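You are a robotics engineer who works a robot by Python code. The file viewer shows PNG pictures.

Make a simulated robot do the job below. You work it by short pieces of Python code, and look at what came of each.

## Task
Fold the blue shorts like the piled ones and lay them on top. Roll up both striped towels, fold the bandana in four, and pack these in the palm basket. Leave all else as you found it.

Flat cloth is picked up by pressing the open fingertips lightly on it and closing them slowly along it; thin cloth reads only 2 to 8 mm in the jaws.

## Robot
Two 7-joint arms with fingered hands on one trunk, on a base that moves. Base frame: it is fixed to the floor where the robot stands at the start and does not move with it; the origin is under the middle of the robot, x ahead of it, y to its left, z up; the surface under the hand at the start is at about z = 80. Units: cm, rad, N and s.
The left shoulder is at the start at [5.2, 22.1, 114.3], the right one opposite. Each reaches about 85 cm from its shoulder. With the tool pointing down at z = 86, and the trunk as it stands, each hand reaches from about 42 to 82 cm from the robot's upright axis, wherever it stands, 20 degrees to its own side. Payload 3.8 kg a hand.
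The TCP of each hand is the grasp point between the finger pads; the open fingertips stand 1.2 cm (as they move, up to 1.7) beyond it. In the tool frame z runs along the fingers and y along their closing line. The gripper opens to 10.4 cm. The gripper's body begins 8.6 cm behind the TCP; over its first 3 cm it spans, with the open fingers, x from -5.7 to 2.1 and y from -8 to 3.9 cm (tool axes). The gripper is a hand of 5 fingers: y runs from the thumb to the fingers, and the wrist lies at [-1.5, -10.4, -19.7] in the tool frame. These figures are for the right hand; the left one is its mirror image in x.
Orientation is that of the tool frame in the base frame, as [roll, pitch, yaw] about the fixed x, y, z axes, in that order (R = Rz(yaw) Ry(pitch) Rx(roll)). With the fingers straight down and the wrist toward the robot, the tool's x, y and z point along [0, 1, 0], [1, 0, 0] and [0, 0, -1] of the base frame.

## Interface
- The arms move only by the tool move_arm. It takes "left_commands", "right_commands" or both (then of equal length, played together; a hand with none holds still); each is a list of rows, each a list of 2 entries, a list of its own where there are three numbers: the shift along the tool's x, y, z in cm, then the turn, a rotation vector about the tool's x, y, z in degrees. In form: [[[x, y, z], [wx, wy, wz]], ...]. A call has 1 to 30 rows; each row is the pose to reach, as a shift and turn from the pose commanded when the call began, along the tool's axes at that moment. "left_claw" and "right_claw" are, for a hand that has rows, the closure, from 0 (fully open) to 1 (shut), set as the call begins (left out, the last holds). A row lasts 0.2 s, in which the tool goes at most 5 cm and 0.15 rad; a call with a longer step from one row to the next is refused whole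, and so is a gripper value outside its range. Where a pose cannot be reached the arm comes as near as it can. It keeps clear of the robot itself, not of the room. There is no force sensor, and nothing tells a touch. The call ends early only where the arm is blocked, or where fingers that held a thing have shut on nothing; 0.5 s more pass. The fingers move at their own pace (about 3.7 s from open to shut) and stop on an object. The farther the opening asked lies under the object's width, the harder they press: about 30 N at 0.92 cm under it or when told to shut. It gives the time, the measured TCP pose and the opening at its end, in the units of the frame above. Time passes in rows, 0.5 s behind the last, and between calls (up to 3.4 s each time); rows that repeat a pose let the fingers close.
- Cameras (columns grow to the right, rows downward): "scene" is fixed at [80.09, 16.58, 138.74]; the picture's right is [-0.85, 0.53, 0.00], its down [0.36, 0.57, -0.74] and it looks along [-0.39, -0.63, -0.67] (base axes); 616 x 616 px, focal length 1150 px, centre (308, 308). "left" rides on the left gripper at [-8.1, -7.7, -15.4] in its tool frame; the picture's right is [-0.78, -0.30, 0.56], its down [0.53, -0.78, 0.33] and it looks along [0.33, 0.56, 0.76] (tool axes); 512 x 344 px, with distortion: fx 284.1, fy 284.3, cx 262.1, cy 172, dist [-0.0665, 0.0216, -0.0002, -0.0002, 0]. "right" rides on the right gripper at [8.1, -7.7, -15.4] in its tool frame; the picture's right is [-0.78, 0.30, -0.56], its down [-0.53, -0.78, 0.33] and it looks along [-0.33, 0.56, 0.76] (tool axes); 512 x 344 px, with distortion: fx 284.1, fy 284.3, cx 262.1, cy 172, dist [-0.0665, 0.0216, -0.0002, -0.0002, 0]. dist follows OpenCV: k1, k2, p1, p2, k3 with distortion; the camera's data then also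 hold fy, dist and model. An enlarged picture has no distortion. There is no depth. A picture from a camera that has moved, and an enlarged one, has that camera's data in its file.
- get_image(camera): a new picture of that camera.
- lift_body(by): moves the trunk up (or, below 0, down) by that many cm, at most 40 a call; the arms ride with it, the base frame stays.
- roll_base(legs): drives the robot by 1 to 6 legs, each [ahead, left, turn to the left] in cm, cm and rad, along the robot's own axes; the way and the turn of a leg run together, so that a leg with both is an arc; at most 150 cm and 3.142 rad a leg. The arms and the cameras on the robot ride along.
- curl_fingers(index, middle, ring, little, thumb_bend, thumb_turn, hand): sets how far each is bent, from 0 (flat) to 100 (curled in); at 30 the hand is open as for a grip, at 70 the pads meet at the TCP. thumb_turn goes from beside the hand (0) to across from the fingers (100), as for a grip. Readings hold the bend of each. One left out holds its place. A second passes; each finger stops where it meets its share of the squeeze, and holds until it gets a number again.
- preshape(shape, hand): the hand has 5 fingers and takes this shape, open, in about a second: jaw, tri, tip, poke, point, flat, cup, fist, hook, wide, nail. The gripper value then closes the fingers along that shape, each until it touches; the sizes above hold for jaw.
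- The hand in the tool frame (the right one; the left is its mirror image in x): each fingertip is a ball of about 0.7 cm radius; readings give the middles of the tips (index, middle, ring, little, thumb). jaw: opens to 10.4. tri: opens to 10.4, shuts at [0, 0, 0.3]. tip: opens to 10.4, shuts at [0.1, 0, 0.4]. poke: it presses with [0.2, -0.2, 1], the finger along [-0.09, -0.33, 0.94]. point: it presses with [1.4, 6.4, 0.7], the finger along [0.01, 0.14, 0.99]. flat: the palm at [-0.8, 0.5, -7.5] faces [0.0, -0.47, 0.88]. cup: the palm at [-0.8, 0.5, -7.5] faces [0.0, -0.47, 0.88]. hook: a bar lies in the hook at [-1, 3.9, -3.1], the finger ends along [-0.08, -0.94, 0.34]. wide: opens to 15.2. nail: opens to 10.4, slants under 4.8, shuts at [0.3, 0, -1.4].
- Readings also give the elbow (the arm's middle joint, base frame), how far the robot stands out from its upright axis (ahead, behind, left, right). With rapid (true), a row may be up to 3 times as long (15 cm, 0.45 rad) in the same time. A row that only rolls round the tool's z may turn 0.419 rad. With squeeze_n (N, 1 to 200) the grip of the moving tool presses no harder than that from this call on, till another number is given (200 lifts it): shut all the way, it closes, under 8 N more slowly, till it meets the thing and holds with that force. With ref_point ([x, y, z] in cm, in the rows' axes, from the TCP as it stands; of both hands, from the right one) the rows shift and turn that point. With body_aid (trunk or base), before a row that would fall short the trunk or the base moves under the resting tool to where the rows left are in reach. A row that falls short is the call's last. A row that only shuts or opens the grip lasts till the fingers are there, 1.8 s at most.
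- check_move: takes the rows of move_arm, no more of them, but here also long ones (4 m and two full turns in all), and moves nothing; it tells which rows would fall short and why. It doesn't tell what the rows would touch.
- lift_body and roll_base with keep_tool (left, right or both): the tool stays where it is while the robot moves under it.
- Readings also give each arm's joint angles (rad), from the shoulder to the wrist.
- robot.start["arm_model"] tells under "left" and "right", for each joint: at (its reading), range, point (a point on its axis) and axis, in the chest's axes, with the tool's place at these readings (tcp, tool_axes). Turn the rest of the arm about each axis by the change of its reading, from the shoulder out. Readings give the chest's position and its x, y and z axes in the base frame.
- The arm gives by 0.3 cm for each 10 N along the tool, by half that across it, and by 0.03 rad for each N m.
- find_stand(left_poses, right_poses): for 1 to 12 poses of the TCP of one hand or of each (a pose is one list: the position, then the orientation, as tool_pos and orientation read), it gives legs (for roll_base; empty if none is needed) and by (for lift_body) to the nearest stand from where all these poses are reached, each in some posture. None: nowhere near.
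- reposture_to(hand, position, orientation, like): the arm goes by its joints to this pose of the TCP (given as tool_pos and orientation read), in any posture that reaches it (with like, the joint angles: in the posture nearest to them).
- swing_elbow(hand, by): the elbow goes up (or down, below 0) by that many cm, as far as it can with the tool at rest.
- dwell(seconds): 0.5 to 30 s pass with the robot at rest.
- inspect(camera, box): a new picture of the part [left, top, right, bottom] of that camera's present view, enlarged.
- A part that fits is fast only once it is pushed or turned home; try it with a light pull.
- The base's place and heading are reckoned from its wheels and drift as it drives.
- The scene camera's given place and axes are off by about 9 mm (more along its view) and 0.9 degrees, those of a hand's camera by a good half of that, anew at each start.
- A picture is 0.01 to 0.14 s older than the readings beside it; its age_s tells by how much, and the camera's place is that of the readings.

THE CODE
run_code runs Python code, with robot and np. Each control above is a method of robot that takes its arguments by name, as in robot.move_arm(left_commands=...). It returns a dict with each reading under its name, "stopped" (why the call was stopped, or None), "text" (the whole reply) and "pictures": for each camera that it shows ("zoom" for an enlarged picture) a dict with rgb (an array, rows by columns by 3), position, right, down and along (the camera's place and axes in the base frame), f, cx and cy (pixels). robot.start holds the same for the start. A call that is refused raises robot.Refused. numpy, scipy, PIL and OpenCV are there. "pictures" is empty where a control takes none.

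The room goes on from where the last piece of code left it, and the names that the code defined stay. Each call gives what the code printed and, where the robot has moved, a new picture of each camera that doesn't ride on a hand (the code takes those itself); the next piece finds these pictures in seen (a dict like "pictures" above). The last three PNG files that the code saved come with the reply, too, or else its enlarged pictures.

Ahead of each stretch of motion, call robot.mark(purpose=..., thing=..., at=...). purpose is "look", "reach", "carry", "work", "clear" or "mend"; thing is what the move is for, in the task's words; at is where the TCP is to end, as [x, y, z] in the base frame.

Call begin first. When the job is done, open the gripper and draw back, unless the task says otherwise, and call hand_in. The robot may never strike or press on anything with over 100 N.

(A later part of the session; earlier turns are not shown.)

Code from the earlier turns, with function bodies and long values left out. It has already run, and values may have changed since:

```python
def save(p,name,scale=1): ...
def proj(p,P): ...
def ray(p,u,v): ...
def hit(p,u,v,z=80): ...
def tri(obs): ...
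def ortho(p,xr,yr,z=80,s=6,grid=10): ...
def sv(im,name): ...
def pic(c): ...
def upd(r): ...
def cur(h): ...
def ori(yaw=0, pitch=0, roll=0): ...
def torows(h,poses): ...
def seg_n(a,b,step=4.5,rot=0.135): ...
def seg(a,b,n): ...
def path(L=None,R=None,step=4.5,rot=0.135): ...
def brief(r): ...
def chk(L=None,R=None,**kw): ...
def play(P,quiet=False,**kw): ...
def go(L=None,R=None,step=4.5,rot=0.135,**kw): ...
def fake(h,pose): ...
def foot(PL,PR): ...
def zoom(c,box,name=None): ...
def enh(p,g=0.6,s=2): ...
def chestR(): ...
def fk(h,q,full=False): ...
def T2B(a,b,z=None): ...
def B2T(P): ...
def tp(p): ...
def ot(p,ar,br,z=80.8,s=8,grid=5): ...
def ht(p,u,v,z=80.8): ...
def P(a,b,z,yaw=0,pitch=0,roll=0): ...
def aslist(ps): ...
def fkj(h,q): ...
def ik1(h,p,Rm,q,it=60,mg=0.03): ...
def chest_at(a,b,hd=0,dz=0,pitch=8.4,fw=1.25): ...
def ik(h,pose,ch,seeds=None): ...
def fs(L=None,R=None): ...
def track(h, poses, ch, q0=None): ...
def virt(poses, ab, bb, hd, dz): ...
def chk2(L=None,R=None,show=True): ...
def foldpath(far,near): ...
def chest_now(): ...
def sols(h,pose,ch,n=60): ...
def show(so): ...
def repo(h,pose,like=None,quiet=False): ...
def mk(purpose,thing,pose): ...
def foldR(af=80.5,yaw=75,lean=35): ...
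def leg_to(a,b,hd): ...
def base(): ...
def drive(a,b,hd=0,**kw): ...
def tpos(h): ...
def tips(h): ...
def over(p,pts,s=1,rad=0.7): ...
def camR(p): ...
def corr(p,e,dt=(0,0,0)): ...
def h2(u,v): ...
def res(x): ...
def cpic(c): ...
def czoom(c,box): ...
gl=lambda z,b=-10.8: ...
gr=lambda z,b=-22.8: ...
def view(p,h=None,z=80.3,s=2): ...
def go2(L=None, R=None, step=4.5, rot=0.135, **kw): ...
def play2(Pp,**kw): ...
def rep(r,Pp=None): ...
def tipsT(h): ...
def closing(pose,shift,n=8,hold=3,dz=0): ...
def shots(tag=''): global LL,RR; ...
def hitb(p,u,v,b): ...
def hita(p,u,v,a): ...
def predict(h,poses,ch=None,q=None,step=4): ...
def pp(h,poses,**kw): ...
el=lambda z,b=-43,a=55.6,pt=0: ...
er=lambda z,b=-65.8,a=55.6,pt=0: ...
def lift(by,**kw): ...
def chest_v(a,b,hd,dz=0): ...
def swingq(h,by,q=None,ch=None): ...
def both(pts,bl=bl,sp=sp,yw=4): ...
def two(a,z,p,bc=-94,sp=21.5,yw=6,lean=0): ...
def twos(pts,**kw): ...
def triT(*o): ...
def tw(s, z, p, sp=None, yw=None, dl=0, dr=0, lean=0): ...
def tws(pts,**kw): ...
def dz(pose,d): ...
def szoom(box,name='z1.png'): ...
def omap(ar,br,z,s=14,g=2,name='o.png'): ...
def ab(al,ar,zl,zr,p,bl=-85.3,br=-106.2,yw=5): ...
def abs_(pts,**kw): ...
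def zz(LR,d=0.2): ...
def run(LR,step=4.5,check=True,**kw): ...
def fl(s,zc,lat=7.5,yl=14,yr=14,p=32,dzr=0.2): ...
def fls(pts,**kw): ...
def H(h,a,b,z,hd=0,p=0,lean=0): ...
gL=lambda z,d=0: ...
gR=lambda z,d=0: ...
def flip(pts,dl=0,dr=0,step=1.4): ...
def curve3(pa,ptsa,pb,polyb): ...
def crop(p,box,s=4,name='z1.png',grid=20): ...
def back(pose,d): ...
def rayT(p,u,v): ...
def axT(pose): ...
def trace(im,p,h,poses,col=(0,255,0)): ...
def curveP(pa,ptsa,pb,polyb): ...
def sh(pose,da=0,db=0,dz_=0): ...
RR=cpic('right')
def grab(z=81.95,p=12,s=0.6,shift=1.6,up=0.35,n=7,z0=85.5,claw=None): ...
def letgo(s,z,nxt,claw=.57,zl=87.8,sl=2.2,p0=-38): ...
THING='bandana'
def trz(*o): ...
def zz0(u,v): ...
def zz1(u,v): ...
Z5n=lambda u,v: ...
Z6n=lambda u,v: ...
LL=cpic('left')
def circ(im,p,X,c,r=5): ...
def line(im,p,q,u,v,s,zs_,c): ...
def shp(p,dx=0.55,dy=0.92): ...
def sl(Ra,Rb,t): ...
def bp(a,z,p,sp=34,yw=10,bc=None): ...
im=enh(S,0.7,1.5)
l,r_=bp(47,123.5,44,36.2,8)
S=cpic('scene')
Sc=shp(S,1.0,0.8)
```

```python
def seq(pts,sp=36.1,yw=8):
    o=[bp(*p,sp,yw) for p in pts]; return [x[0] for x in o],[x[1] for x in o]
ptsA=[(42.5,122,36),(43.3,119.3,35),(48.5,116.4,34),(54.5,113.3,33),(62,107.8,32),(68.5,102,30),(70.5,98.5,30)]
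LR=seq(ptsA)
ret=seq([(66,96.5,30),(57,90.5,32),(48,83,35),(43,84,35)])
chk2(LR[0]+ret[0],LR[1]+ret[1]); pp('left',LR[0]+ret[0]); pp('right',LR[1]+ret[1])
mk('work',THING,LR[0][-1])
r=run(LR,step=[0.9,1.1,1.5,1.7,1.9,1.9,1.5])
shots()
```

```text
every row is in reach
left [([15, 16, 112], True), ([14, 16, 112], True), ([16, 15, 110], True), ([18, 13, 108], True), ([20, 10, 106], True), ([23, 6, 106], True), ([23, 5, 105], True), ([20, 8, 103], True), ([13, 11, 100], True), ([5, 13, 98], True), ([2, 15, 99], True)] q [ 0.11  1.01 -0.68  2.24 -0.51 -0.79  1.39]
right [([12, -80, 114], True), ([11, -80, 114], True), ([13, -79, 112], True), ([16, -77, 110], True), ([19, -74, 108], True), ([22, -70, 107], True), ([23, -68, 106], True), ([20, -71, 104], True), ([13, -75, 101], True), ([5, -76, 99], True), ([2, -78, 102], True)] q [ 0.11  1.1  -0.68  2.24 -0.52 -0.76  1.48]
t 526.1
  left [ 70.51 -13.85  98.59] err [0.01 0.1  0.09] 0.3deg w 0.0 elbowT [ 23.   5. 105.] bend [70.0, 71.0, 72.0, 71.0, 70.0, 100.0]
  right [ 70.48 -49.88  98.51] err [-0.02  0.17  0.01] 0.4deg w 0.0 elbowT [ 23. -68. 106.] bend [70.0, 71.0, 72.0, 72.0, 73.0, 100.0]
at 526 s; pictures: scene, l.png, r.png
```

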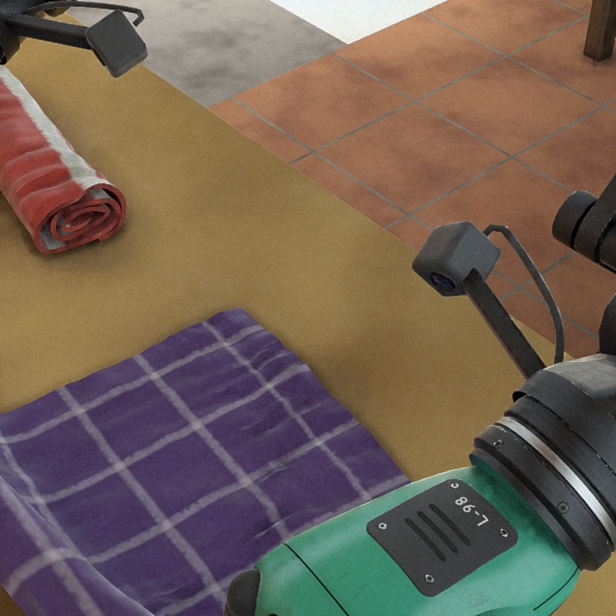

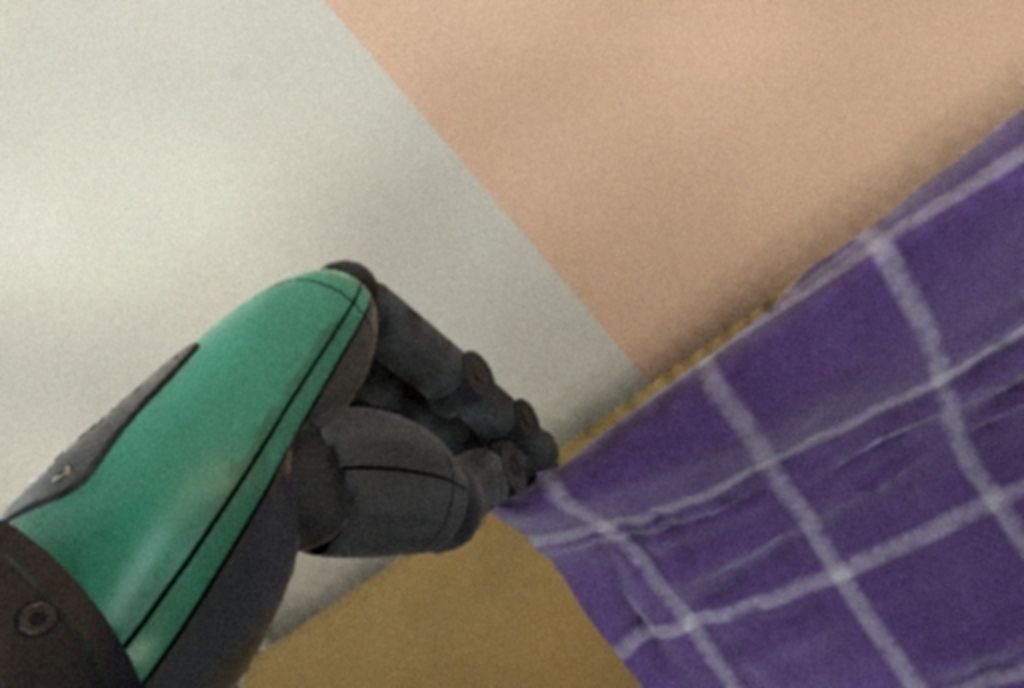

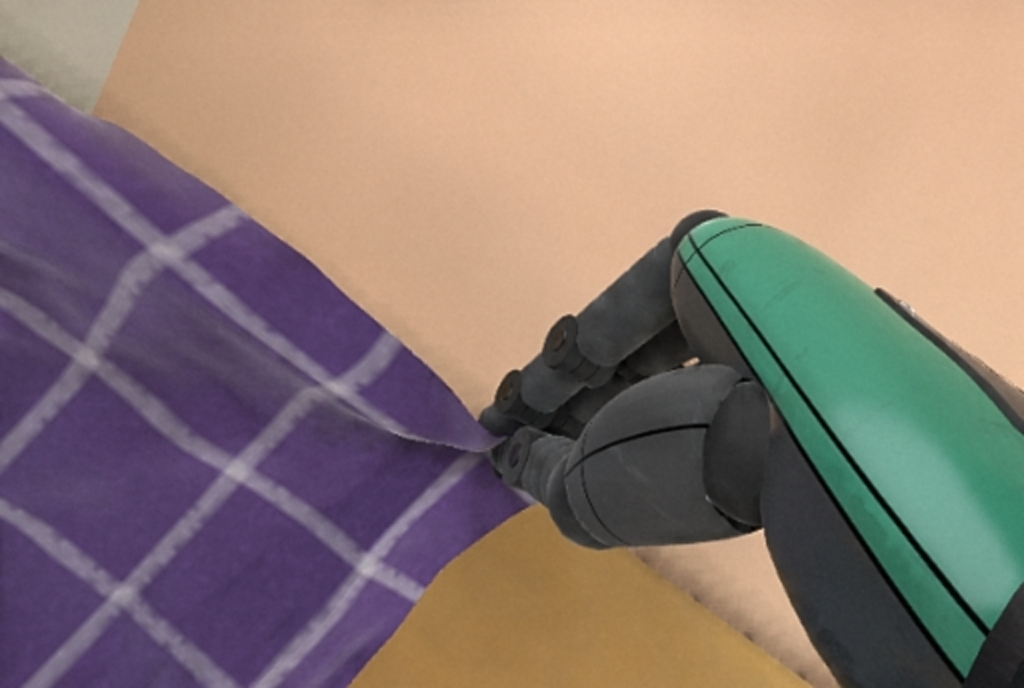

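```python
S=cpic('scene'); Sc=shp(S,1.1,0.75)
sv(ot(Sc,(35,75),(-62,-20),80.5,18,2),'o.png')
for uv in [(238,308),(215,316),(133,357),(55,390),(0,414),(300,362),(357,421),(410,482)]: print(uv,ht(Sc,*uv,80.5))
print('crossings',[ht(Sc,*uv,80.5).tolist() for uv in [(228,343),(268,388),(316,443),(155,374),(196,425),(244,483),(78,412),(120,467),(165,520)]])
```

```text
(238, 308) [ 43.4 -49.1  80.5]
(215, 316) [ 45.2 -49.5  80.5]
(133, 357) [ 52.4 -49.9  80.5]
(55, 390) [ 58.4 -50.7  80.5]
(0, 414) [ 62.5 -51.2  80.5]
(300, 362) [ 43.5 -41.6  80.5]
(357, 421) [ 44.3 -34.7  80.5]
(410, 482) [ 45.3 -28.6  80.5]
crossings [[46.3, -46.6, 80.5], [46.9, -41.1, 80.5], [47.7, -35.1, 80.5], [52.2, -47.4, 80.5], [52.9, -41.6, 80.5], [53.5, -35.5, 80.5], [58.4, -47.9, 80.5], [58.9, -41.9, 80.5], [59.2, -36.4, 80.5]]
at 526 s; pictures: o.png
```

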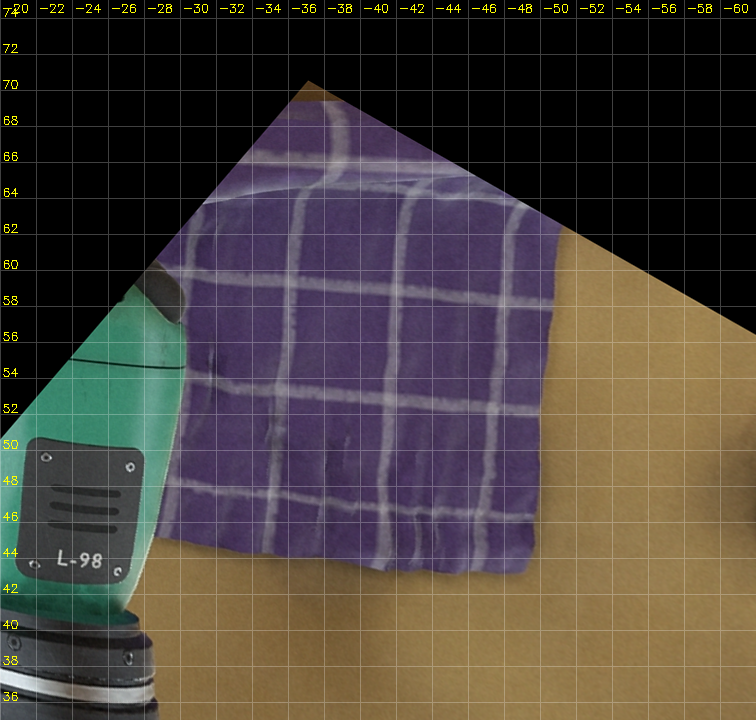

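```python
def two(l,r_,p,yw=8,rot=-6):
    return H('left',*l,rot-yw,p),H('right',*r_,rot+yw,p)
Wp=[((70.3,-13.2,94.2),(67.5,-49.1,96.6),29),((67.5,-12.8,93.8),(63.5,-48.5,96.3),27),((62.8,-12.3,90.6),(58,-47.9,92.6),24),((58,-11.8,86.9),(52,-47.3,87.5),20)]
for l,r_,p in Wp: print(np.linalg.norm(np.subtract(l,r_)).round(2))
o=[two(*w) for w in Wp]; LR=([x[0] for x in o],[x[1] for x in o])
mk('work',THING,LR[0][-1])
r=run(LR,step=1.5)
shots(); omap((38,72),(-58,-4),80.5,10,2)
```

```text
36.09
36.01
35.98
36.01
t 530.0
  left [ 57.95 -11.67  86.93] err [-0.05  0.13  0.03] 0.2deg w 0.0 elbowT [ 15.  12. 102.] bend [70.0, 71.0, 72.0, 71.0, 70.0, 100.0]
  right [ 51.99 -47.19  87.49] err [-0.01  0.11 -0.01] 0.2deg w 0.0 elbowT [ 14. -74. 101.] bend [70.0, 71.0, 72.0, 72.0, 73.0, 100.0]
at 530 s; pictures: scene, l.png, r.png, o.png
```

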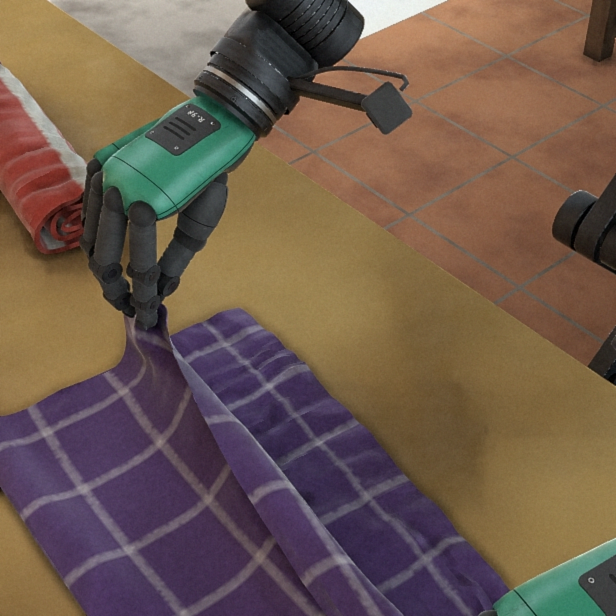

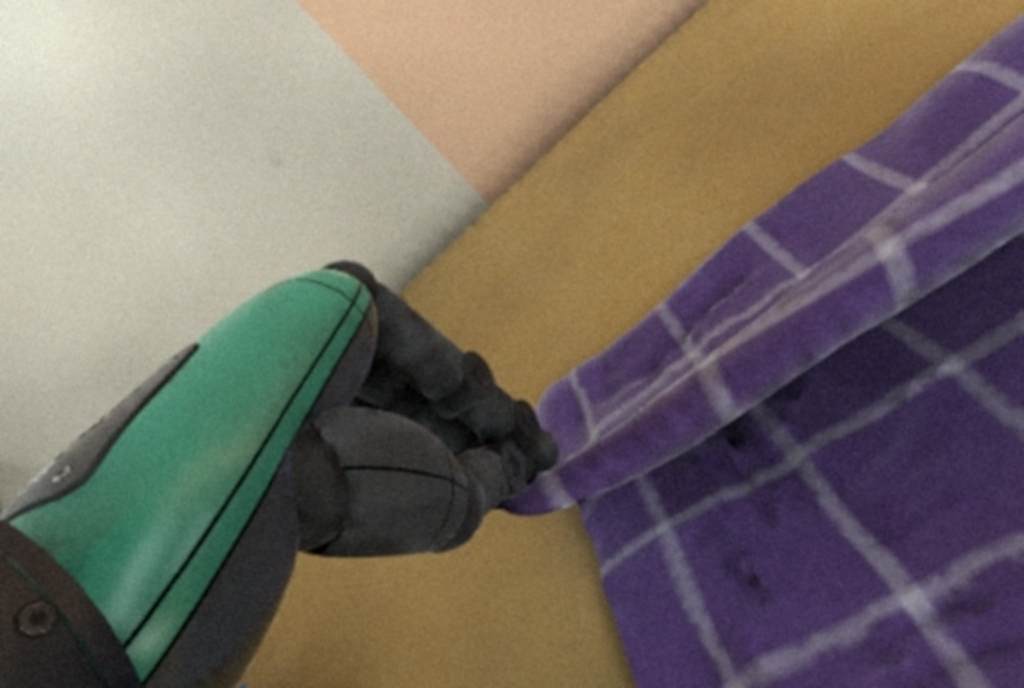

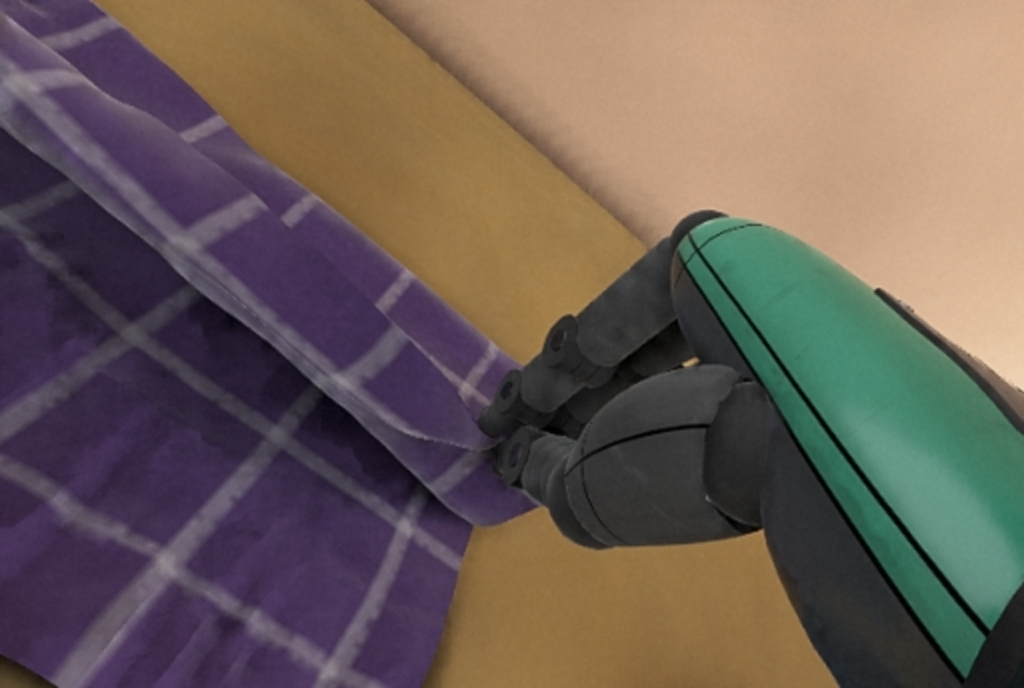

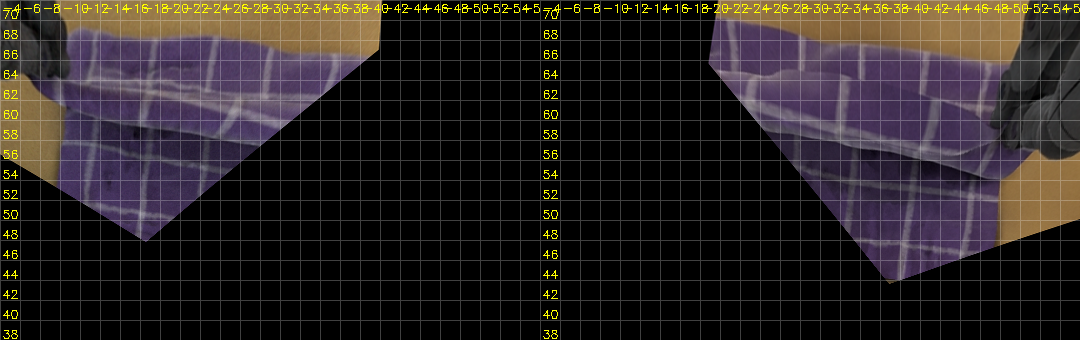

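```python
zs=szoom([90,270,290,470],'z1.png')
zr=czoom('right',[150,130,290,280]); sv(enh(zr,0.55,2),'z2.png')
zl=czoom('left',[230,150,390,280]); sv(enh(zl,0.55,2),'z3.png')
```

```text
at 530 s; pictures: z1.png, z2.png, z3.png
```

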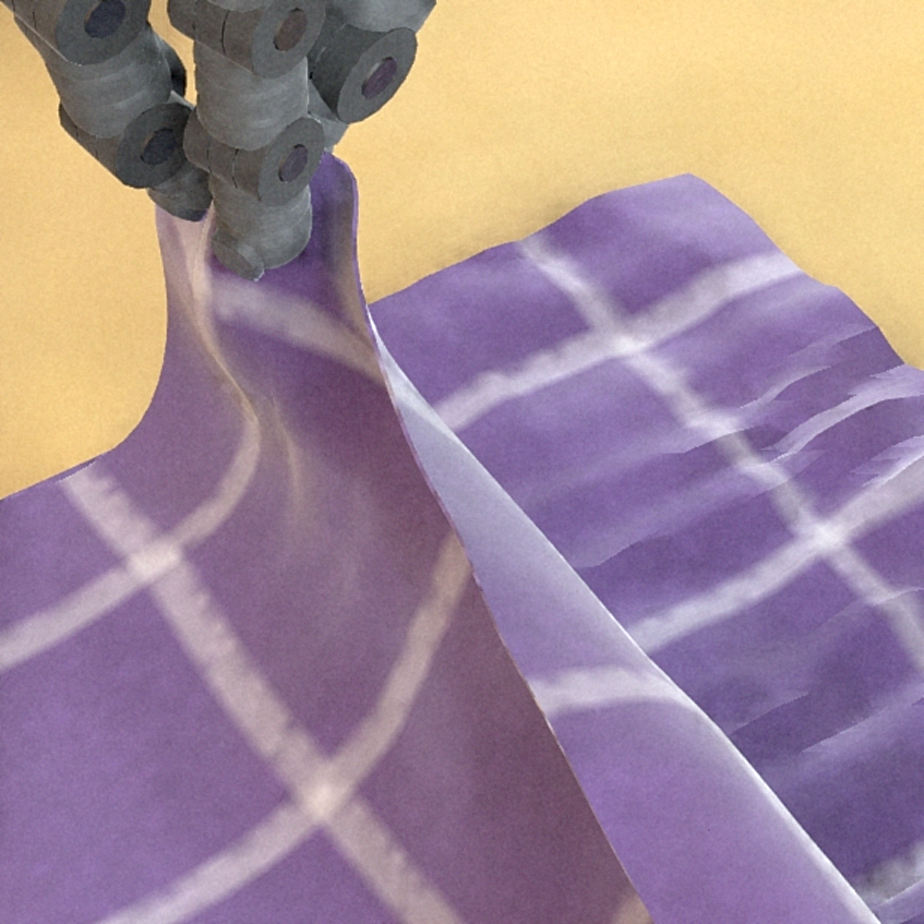

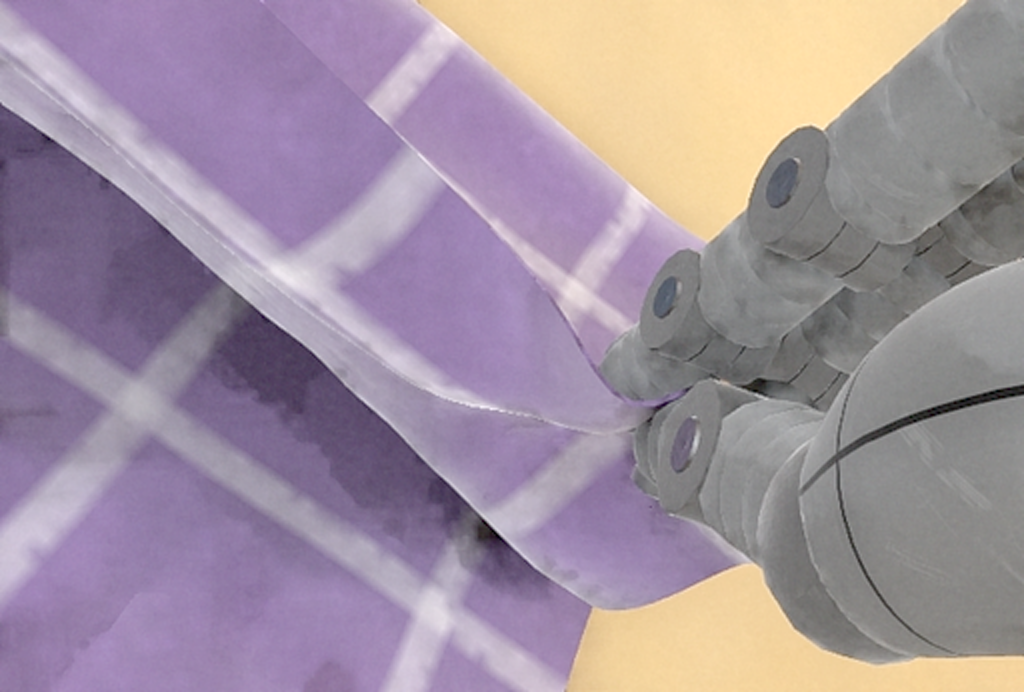

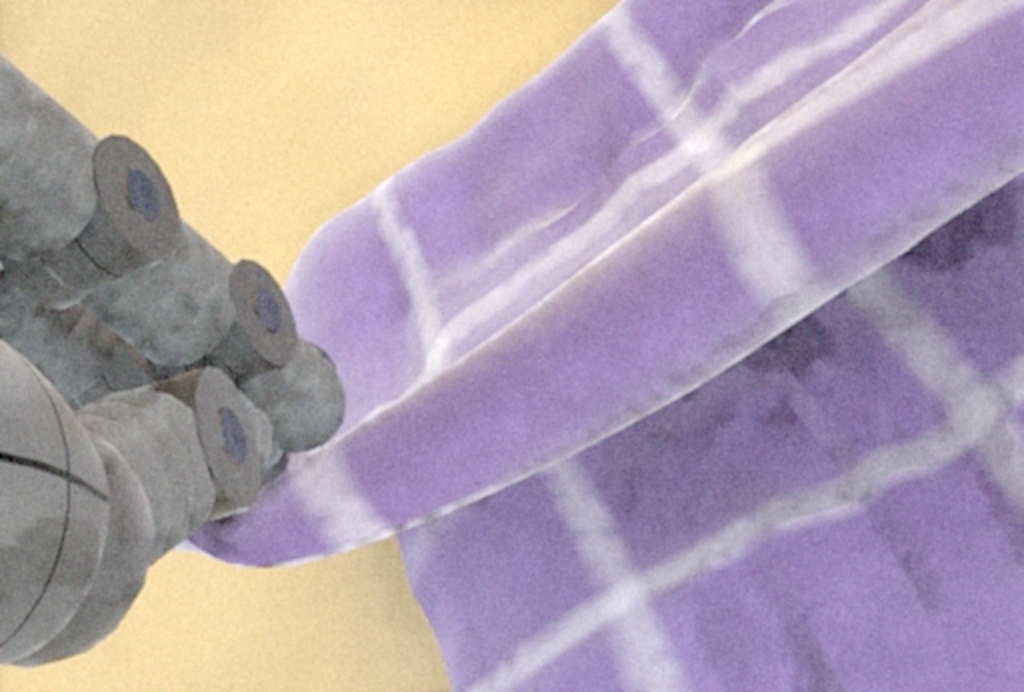

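```python
shots()
for z in (80.5,81.2):
    print(z,'L',[ht(LL,*h2(*uv),z).tolist() for uv in [(737,683),(912,600),(662,527),(797,455),(950,370),(600,572)]])
    print(z,'R',[ht(RR,*h2(*uv),z).tolist() for uv in [(332,673),(168,563),(406,523),(278,437),(135,333),(460,565),(55,683)]])
    print(' fold L',[ht(LL,*h2(*uv),z+0.6).tolist() for uv in [(572,375),(662,305),(750,225),(848,157),(958,66)]])
    print(' fold R',[ht(RR,*h2(*uv),z+0.6).tolist() for uv in [(493,348),(408,272),(313,197),(222,118),(112,17)]])
S=cpic('scene'); Sc=shp(S,1.1,0.75)
sv(ot(Sc,(35,75),(-62,-14),80.5,16,2),'o.png')
```

```text
80.5 L [[51.6, -12.7, 80.5], [50.6, -18.1, 80.5], [57.6, -13.3, 80.5], [56.3, -18.8, 80.5], [55.2, -24.3, 80.5], [57.7, -10.2, 80.5]]
80.5 R [[46.7, -46.2, 80.5], [47.6, -40.4, 80.5], [52.6, -47.0, 80.5], [53.2, -41.2, 80.5], [54.0, -35.2, 80.5], [52.1, -49.8, 80.5], [44.1, -39.8, 80.5]]
 fold L [[67.8, -13.7, 81.1], [67.2, -19.5, 81.1], [67.4, -25.4, 81.1], [66.2, -30.6, 81.1], [65.9, -36.8, 81.1]]
 fold R [[64.6, -48.5, 81.1], [65.9, -42.4, 81.1], [66.5, -36.3, 81.1], [67.5, -30.4, 81.1], [69.2, -23.3, 81.1]]
81.2 L [[51.3, -12.8, 81.2], [50.4, -18.1, 81.2], [57.1, -13.4, 81.2], [55.9, -18.7, 81.2], [54.8, -24.0, 81.2], [57.2, -10.4, 81.2]]
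81.2 R [[46.4, -46.0, 81.2], [47.3, -40.4, 81.2], [52.1, -46.8, 81.2], [52.7, -41.2, 81.2], [53.4, -35.4, 81.2], [51.6, -49.4, 81.2], [43.9, -39.8, 81.2]]
 fold L [[66.9, -13.8, 81.8], [66.3, -19.4, 81.8], [66.5, -25.0, 81.8], [65.4, -30.1, 81.8], [65.0, -36.0, 81.8]]
 fold R [[63.6, -48.2, 81.8], [64.8, -42.3, 81.8], [65.4, -36.4, 81.8], [66.4, -30.8, 81.8], [68.0, -24.0, 81.8]]
at 530 s; pictures: l.png, r.png, o.png
```

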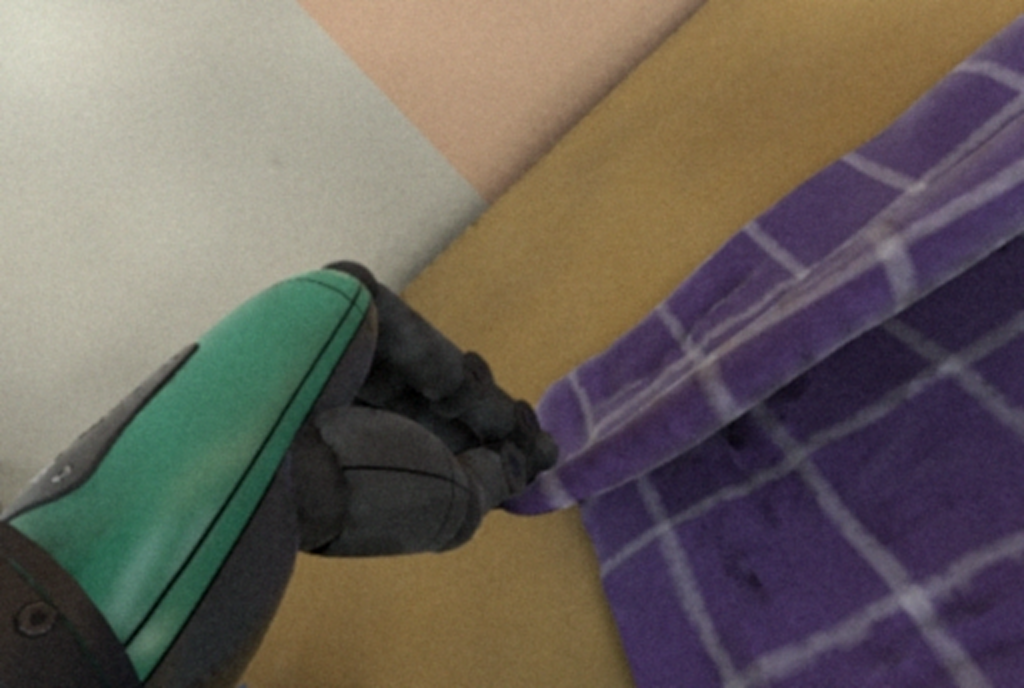

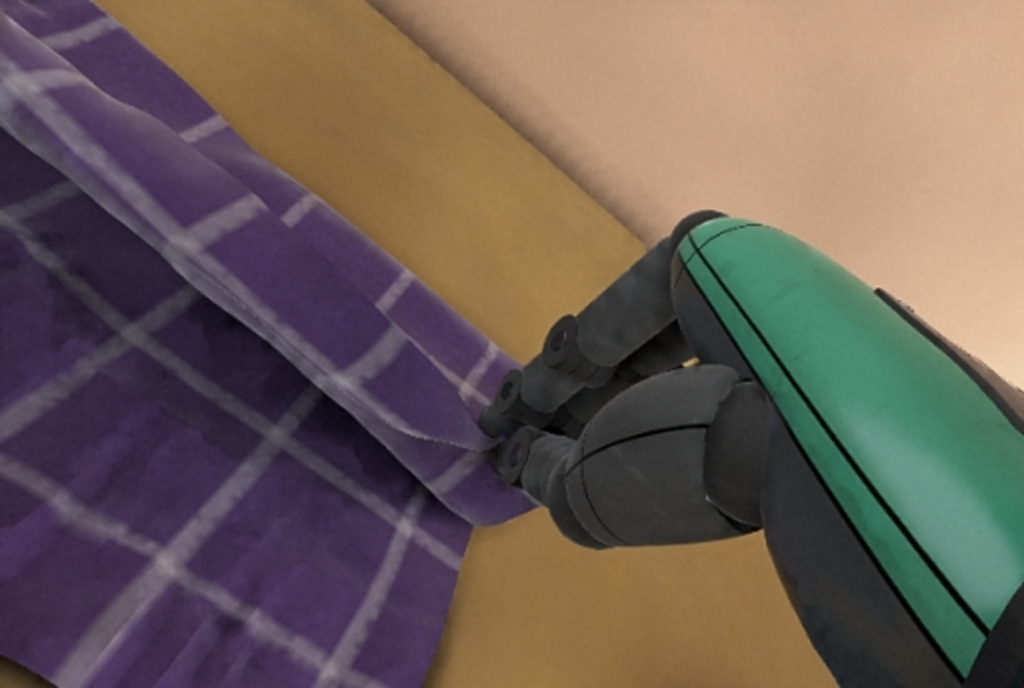

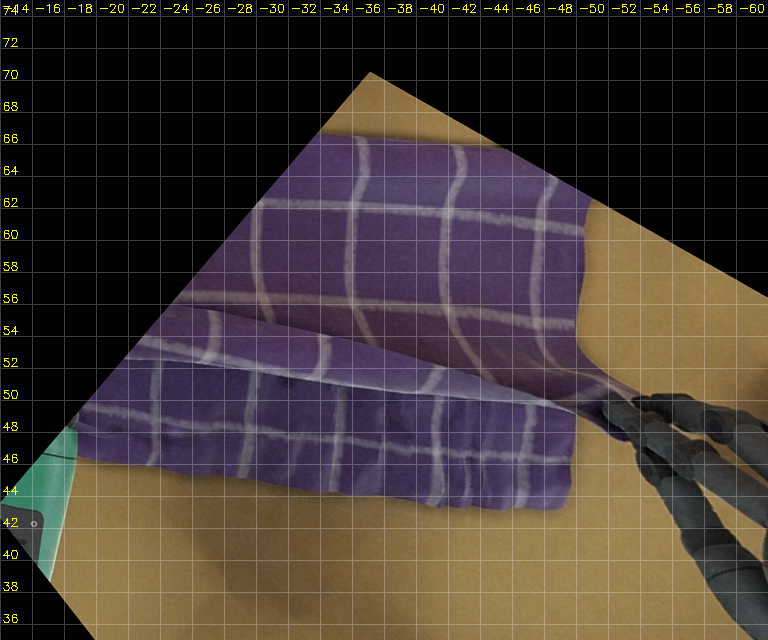

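```python
l,r_=two((55.6,-13.2,86.6),(49.8,-46.1,86.8),56,10)
print(np.linalg.norm(l[0]-r_[0])); pp('left',[l]); pp('right',[r_])
mk('work',THING,l)
r=run(([l],[r_]),step=1.0,rot=0.1)
shots()
```

```text
33.40793318958837
left [([3, 3, 90], True)] q [ 0.11  0.43 -0.24  1.75 -0.68 -0.02  1.1 ]
right [([7, -73, 96], True)] q [ 0.35  0.85 -0.92  1.98 -1.09 -0.87  1.82]
t 532.0
  left [ 55.53 -13.07  86.58] err [-0.07  0.13 -0.02] 0.1deg w 0.0 elbowT [ 3.  3. 90.] bend [70.0, 71.0, 72.0, 71.0, 70.0, 100.0]
  right [ 49.77 -46.03  86.8 ] err [-0.03  0.07  0.  ] 0.2deg w 0.0 elbowT [  7. -73.  96.] bend [70.0, 71.0, 72.0, 72.0, 72.0, 100.0]
at 532 s; pictures: scene, l.png, r.png
```

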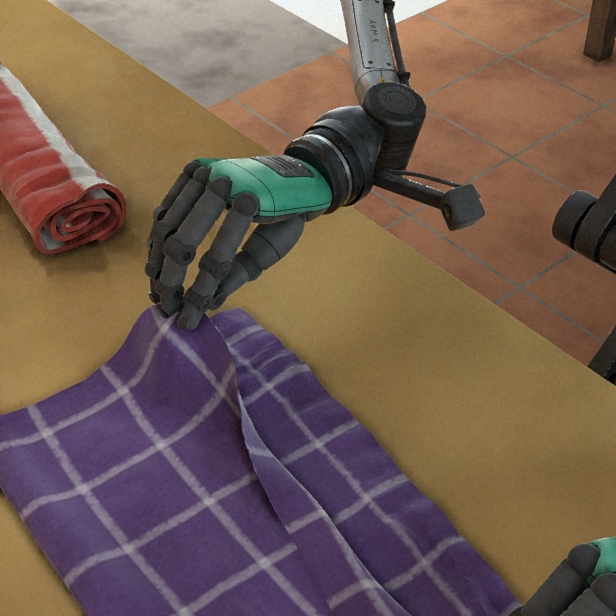

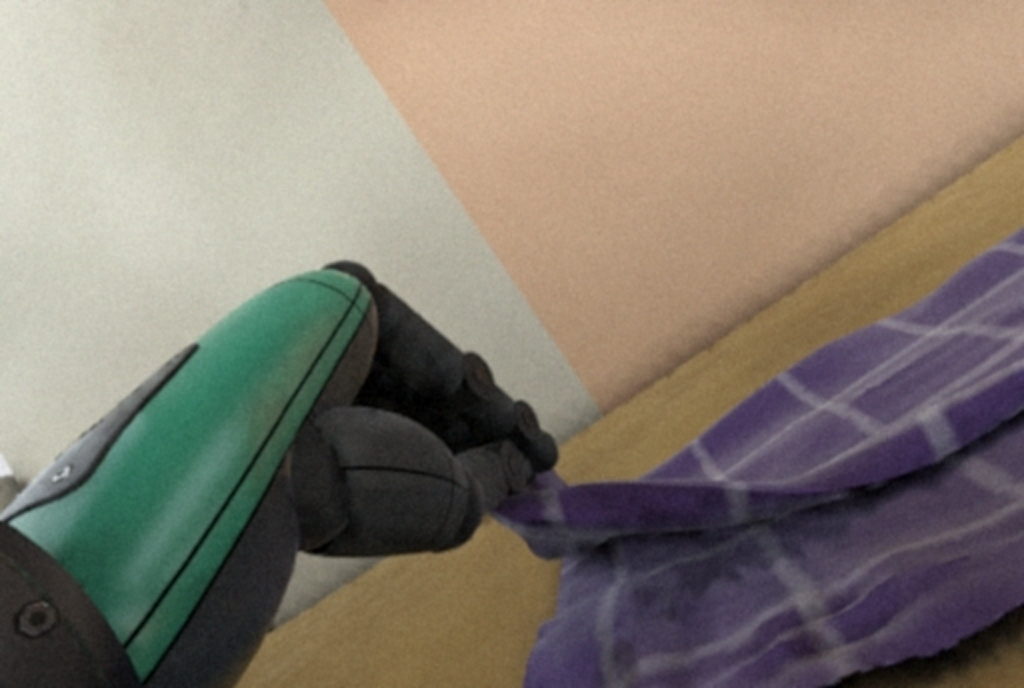

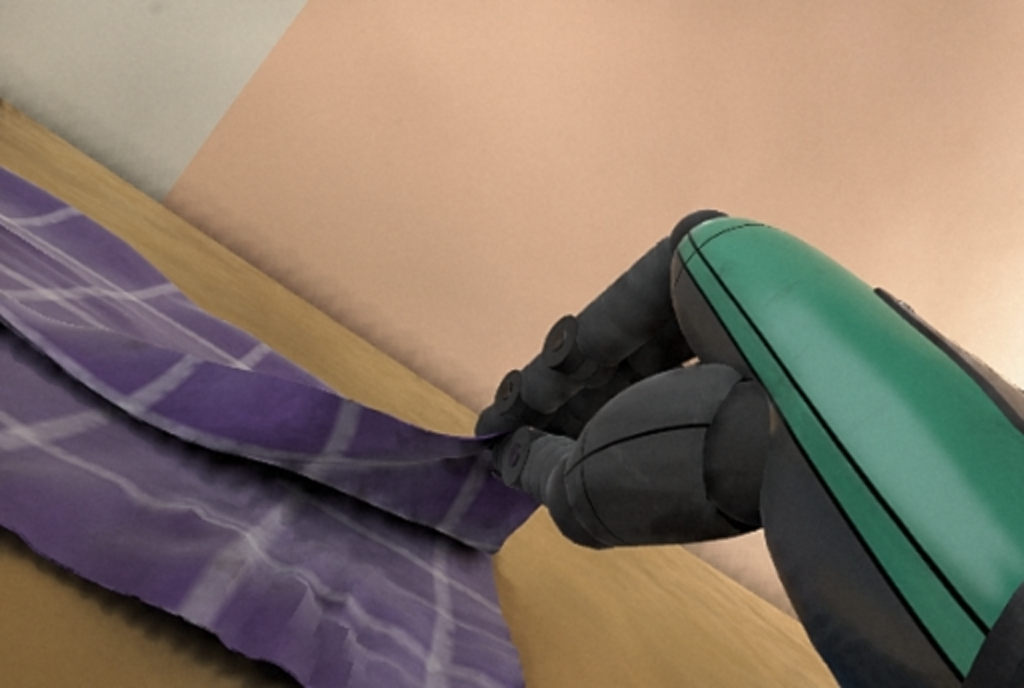

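```python
zs=szoom([216,380,616,616],'z1.png')
zl=czoom('left',[225,200,385,310]); sv(enh(zl,0.5,2),'z3.png')
S=cpic('scene'); Sc=shp(S,1.1,0.75)
sv(ot(Sc,(35,75),(-62,-14),81,16,2),'o.png'); print(tipsT('left'))
```

```text
[[ 55.78 -13.81  86.53]
 [ 56.17 -11.9   86.33]
 [ 56.38 -10.48  86.5 ]
 [ 55.85  -8.71  87.39]
 [ 55.81 -13.02  86.78]]
at 532 s; pictures: z1.png, z3.png, o.png
```

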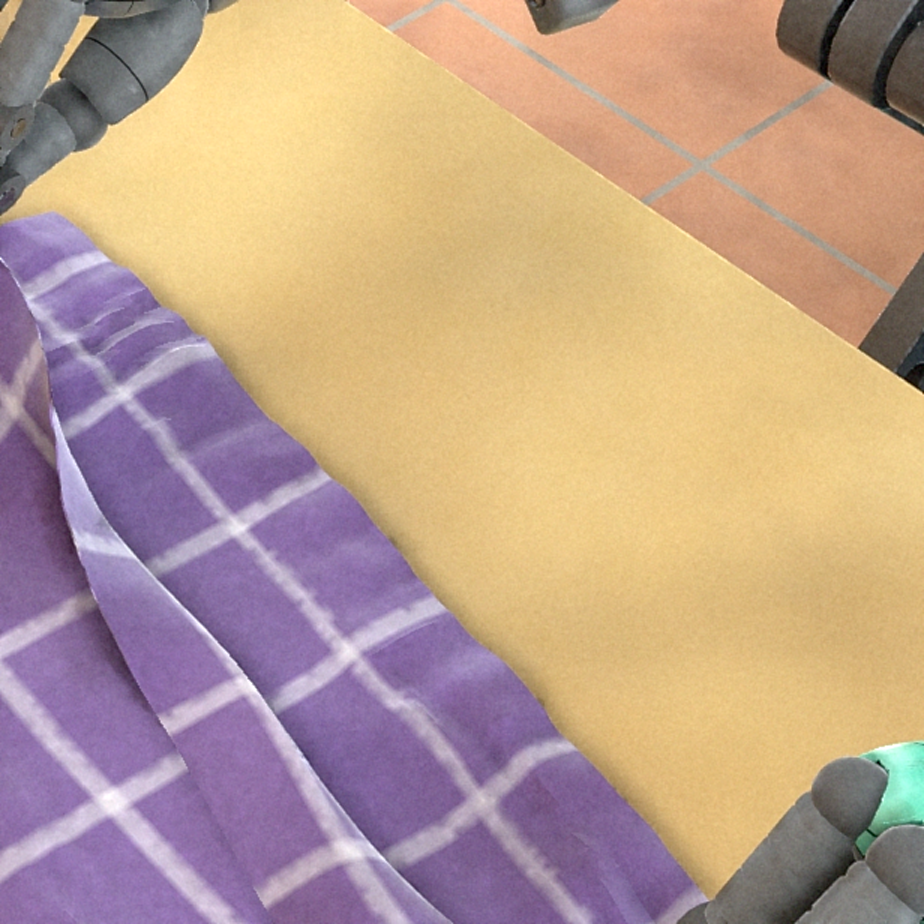

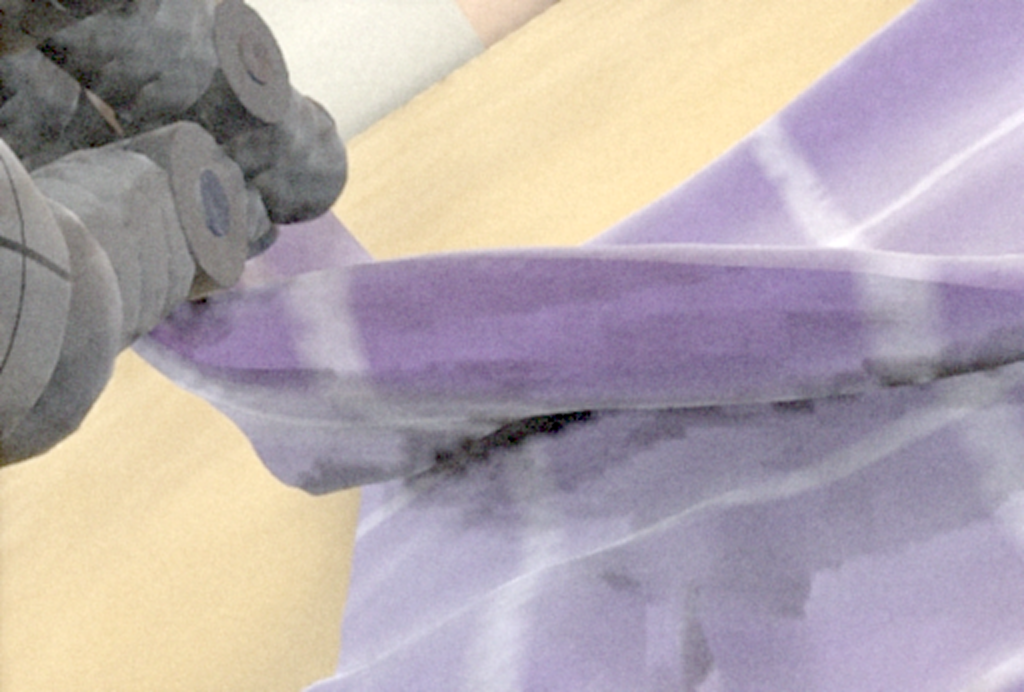

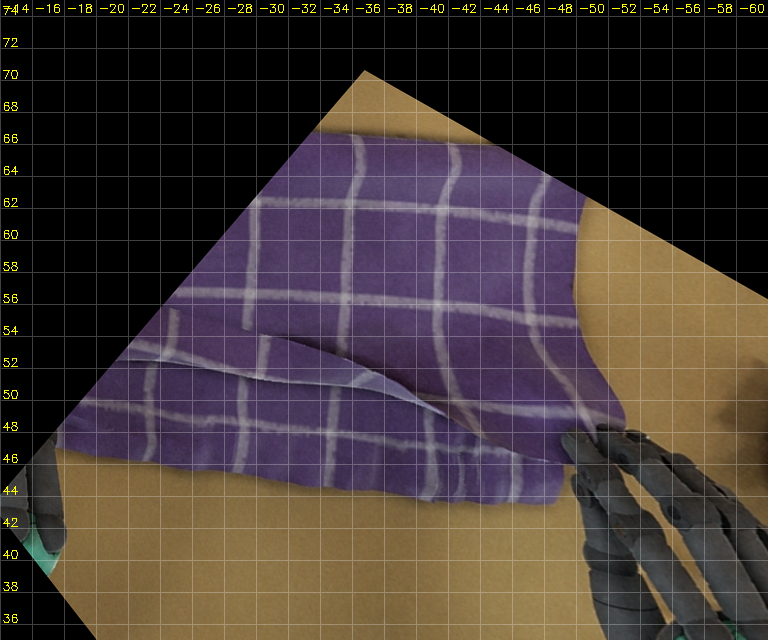

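```python
Wp=[((54.8,-12.4,85.0),(47.6,-46.7,85.2),46),((53.9,-12.2,82.7),(46.1,-46.7,82.7),36)]
o=[two(*w) for w in Wp]; LR=([x[0] for x in o],[x[1] for x in o])
mk('work',THING,LR[0][-1])
r=run(LR,step=0.9,rot=0.08)
shots(); S=cpic('scene'); Sc=shp(S,1.1,0.75)
sv(ot(Sc,(35,75),(-62,-14),80.8,16,2),'o.png'); print(tipsT('left'),tipsT('right'))
```

```text
t 534.2
  left [ 53.91 -12.11  82.72] err [0.01 0.09 0.02] 0.3deg w 0.0 elbowT [ 7. 11. 96.] bend [70.0, 71.0, 72.0, 71.0, 70.0, 100.0]
  right [ 46.04 -46.63  82.68] err [-0.06  0.07 -0.02] 0.2deg w 0.0 elbowT [  7. -75.  98.] bend [70.0, 71.0, 72.0, 72.0, 73.0, 100.0]
[[ 54.15 -12.83  82.52]
 [ 54.34 -10.99  82.42]
 [ 54.63  -9.49  82.62]
 [ 54.38  -7.82  83.81]
 [ 54.24 -12.07  82.82]] [[ 46.53 -45.93  82.55]
 [ 46.58 -47.76  82.42]
 [ 46.22 -49.25  82.56]
 [ 45.59 -50.9   83.9 ]
 [ 46.   -46.74  82.36]]
at 534 s; pictures: scene, l.png, r.png, o.png
```

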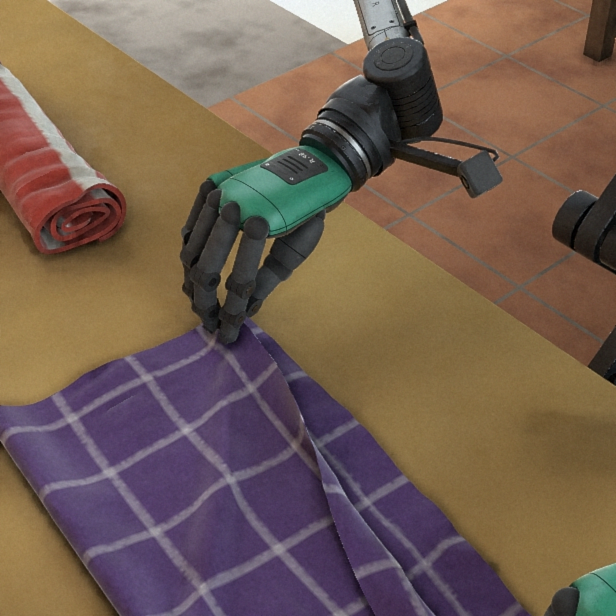

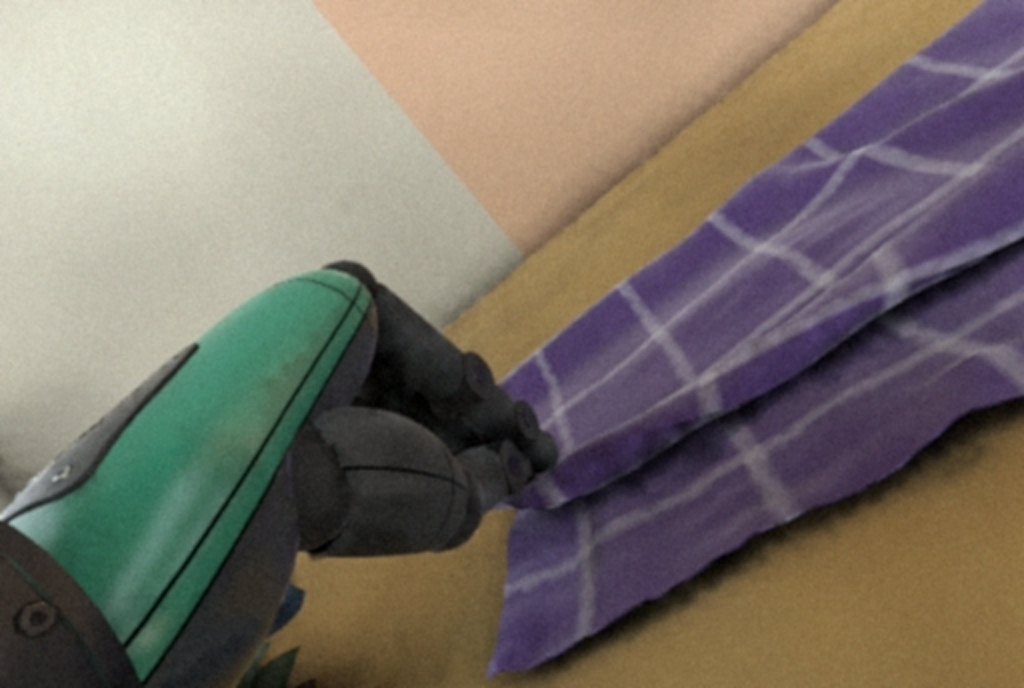

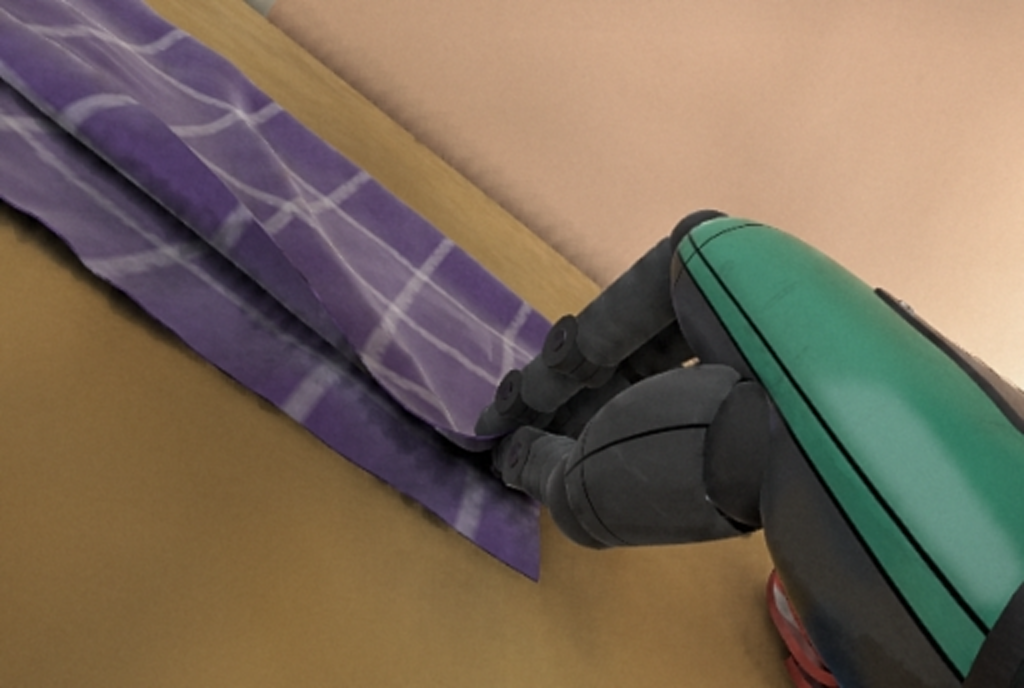

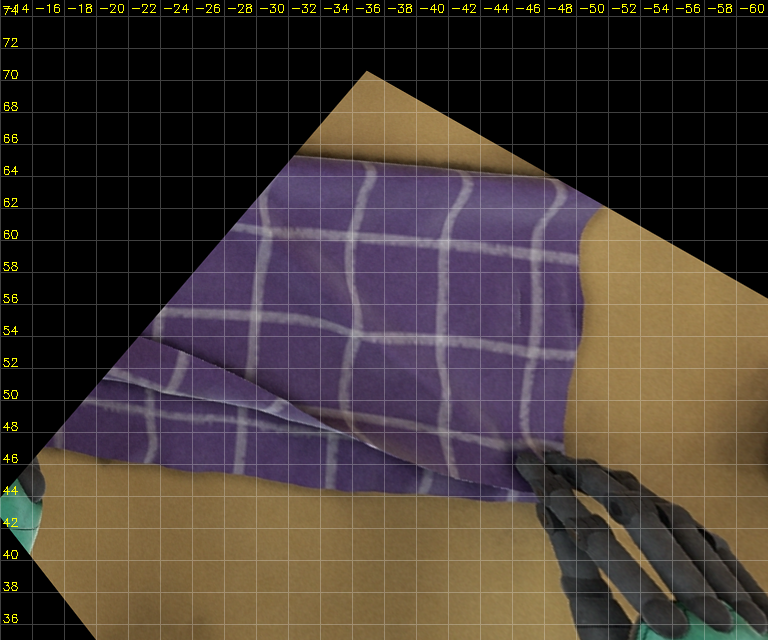

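```python
Wp=[((53.0,-12.1,83.1),(45.1,-46.6,83.1),34),((51.0,-11.9,82.7),(43.2,-46.4,82.7),20),((47.5,-11.5,82.3),(41.2,-46.2,82.5),9),((45.5,-9.5,88),(42.5,-45,88),8)]
o=[two(*w) for w in Wp]; LR=([x[0] for x in o],[x[1] for x in o])
mk('clear',THING,LR[0][-1])
r=run(LR,step=[0.22,0.7,1.0,2.0],rot=0.09,left_claw=.72,right_claw=.72)
shots(); S=cpic('scene'); Sc=shp(S,1.1,0.75)
omap((38,72),(-58,-4),80.8,10,2)
```

```text
t 537.9
  left [45.42 -9.36 87.99] err [-0.08  0.14 -0.01] 0.2deg w 2.75 elbowT [  9.  17. 107.] bend [58.0, 58.0, 59.0, 59.0, 60.0, 100.0]
  right [ 42.42 -44.9   88.09] err [-0.08  0.1   0.09] 0.4deg w 2.99 elbowT [ 12. -75. 100.] bend [59.0, 59.0, 59.0, 59.0, 59.0, 100.0]
at 538 s; pictures: scene, l.png, r.png, o.png
```

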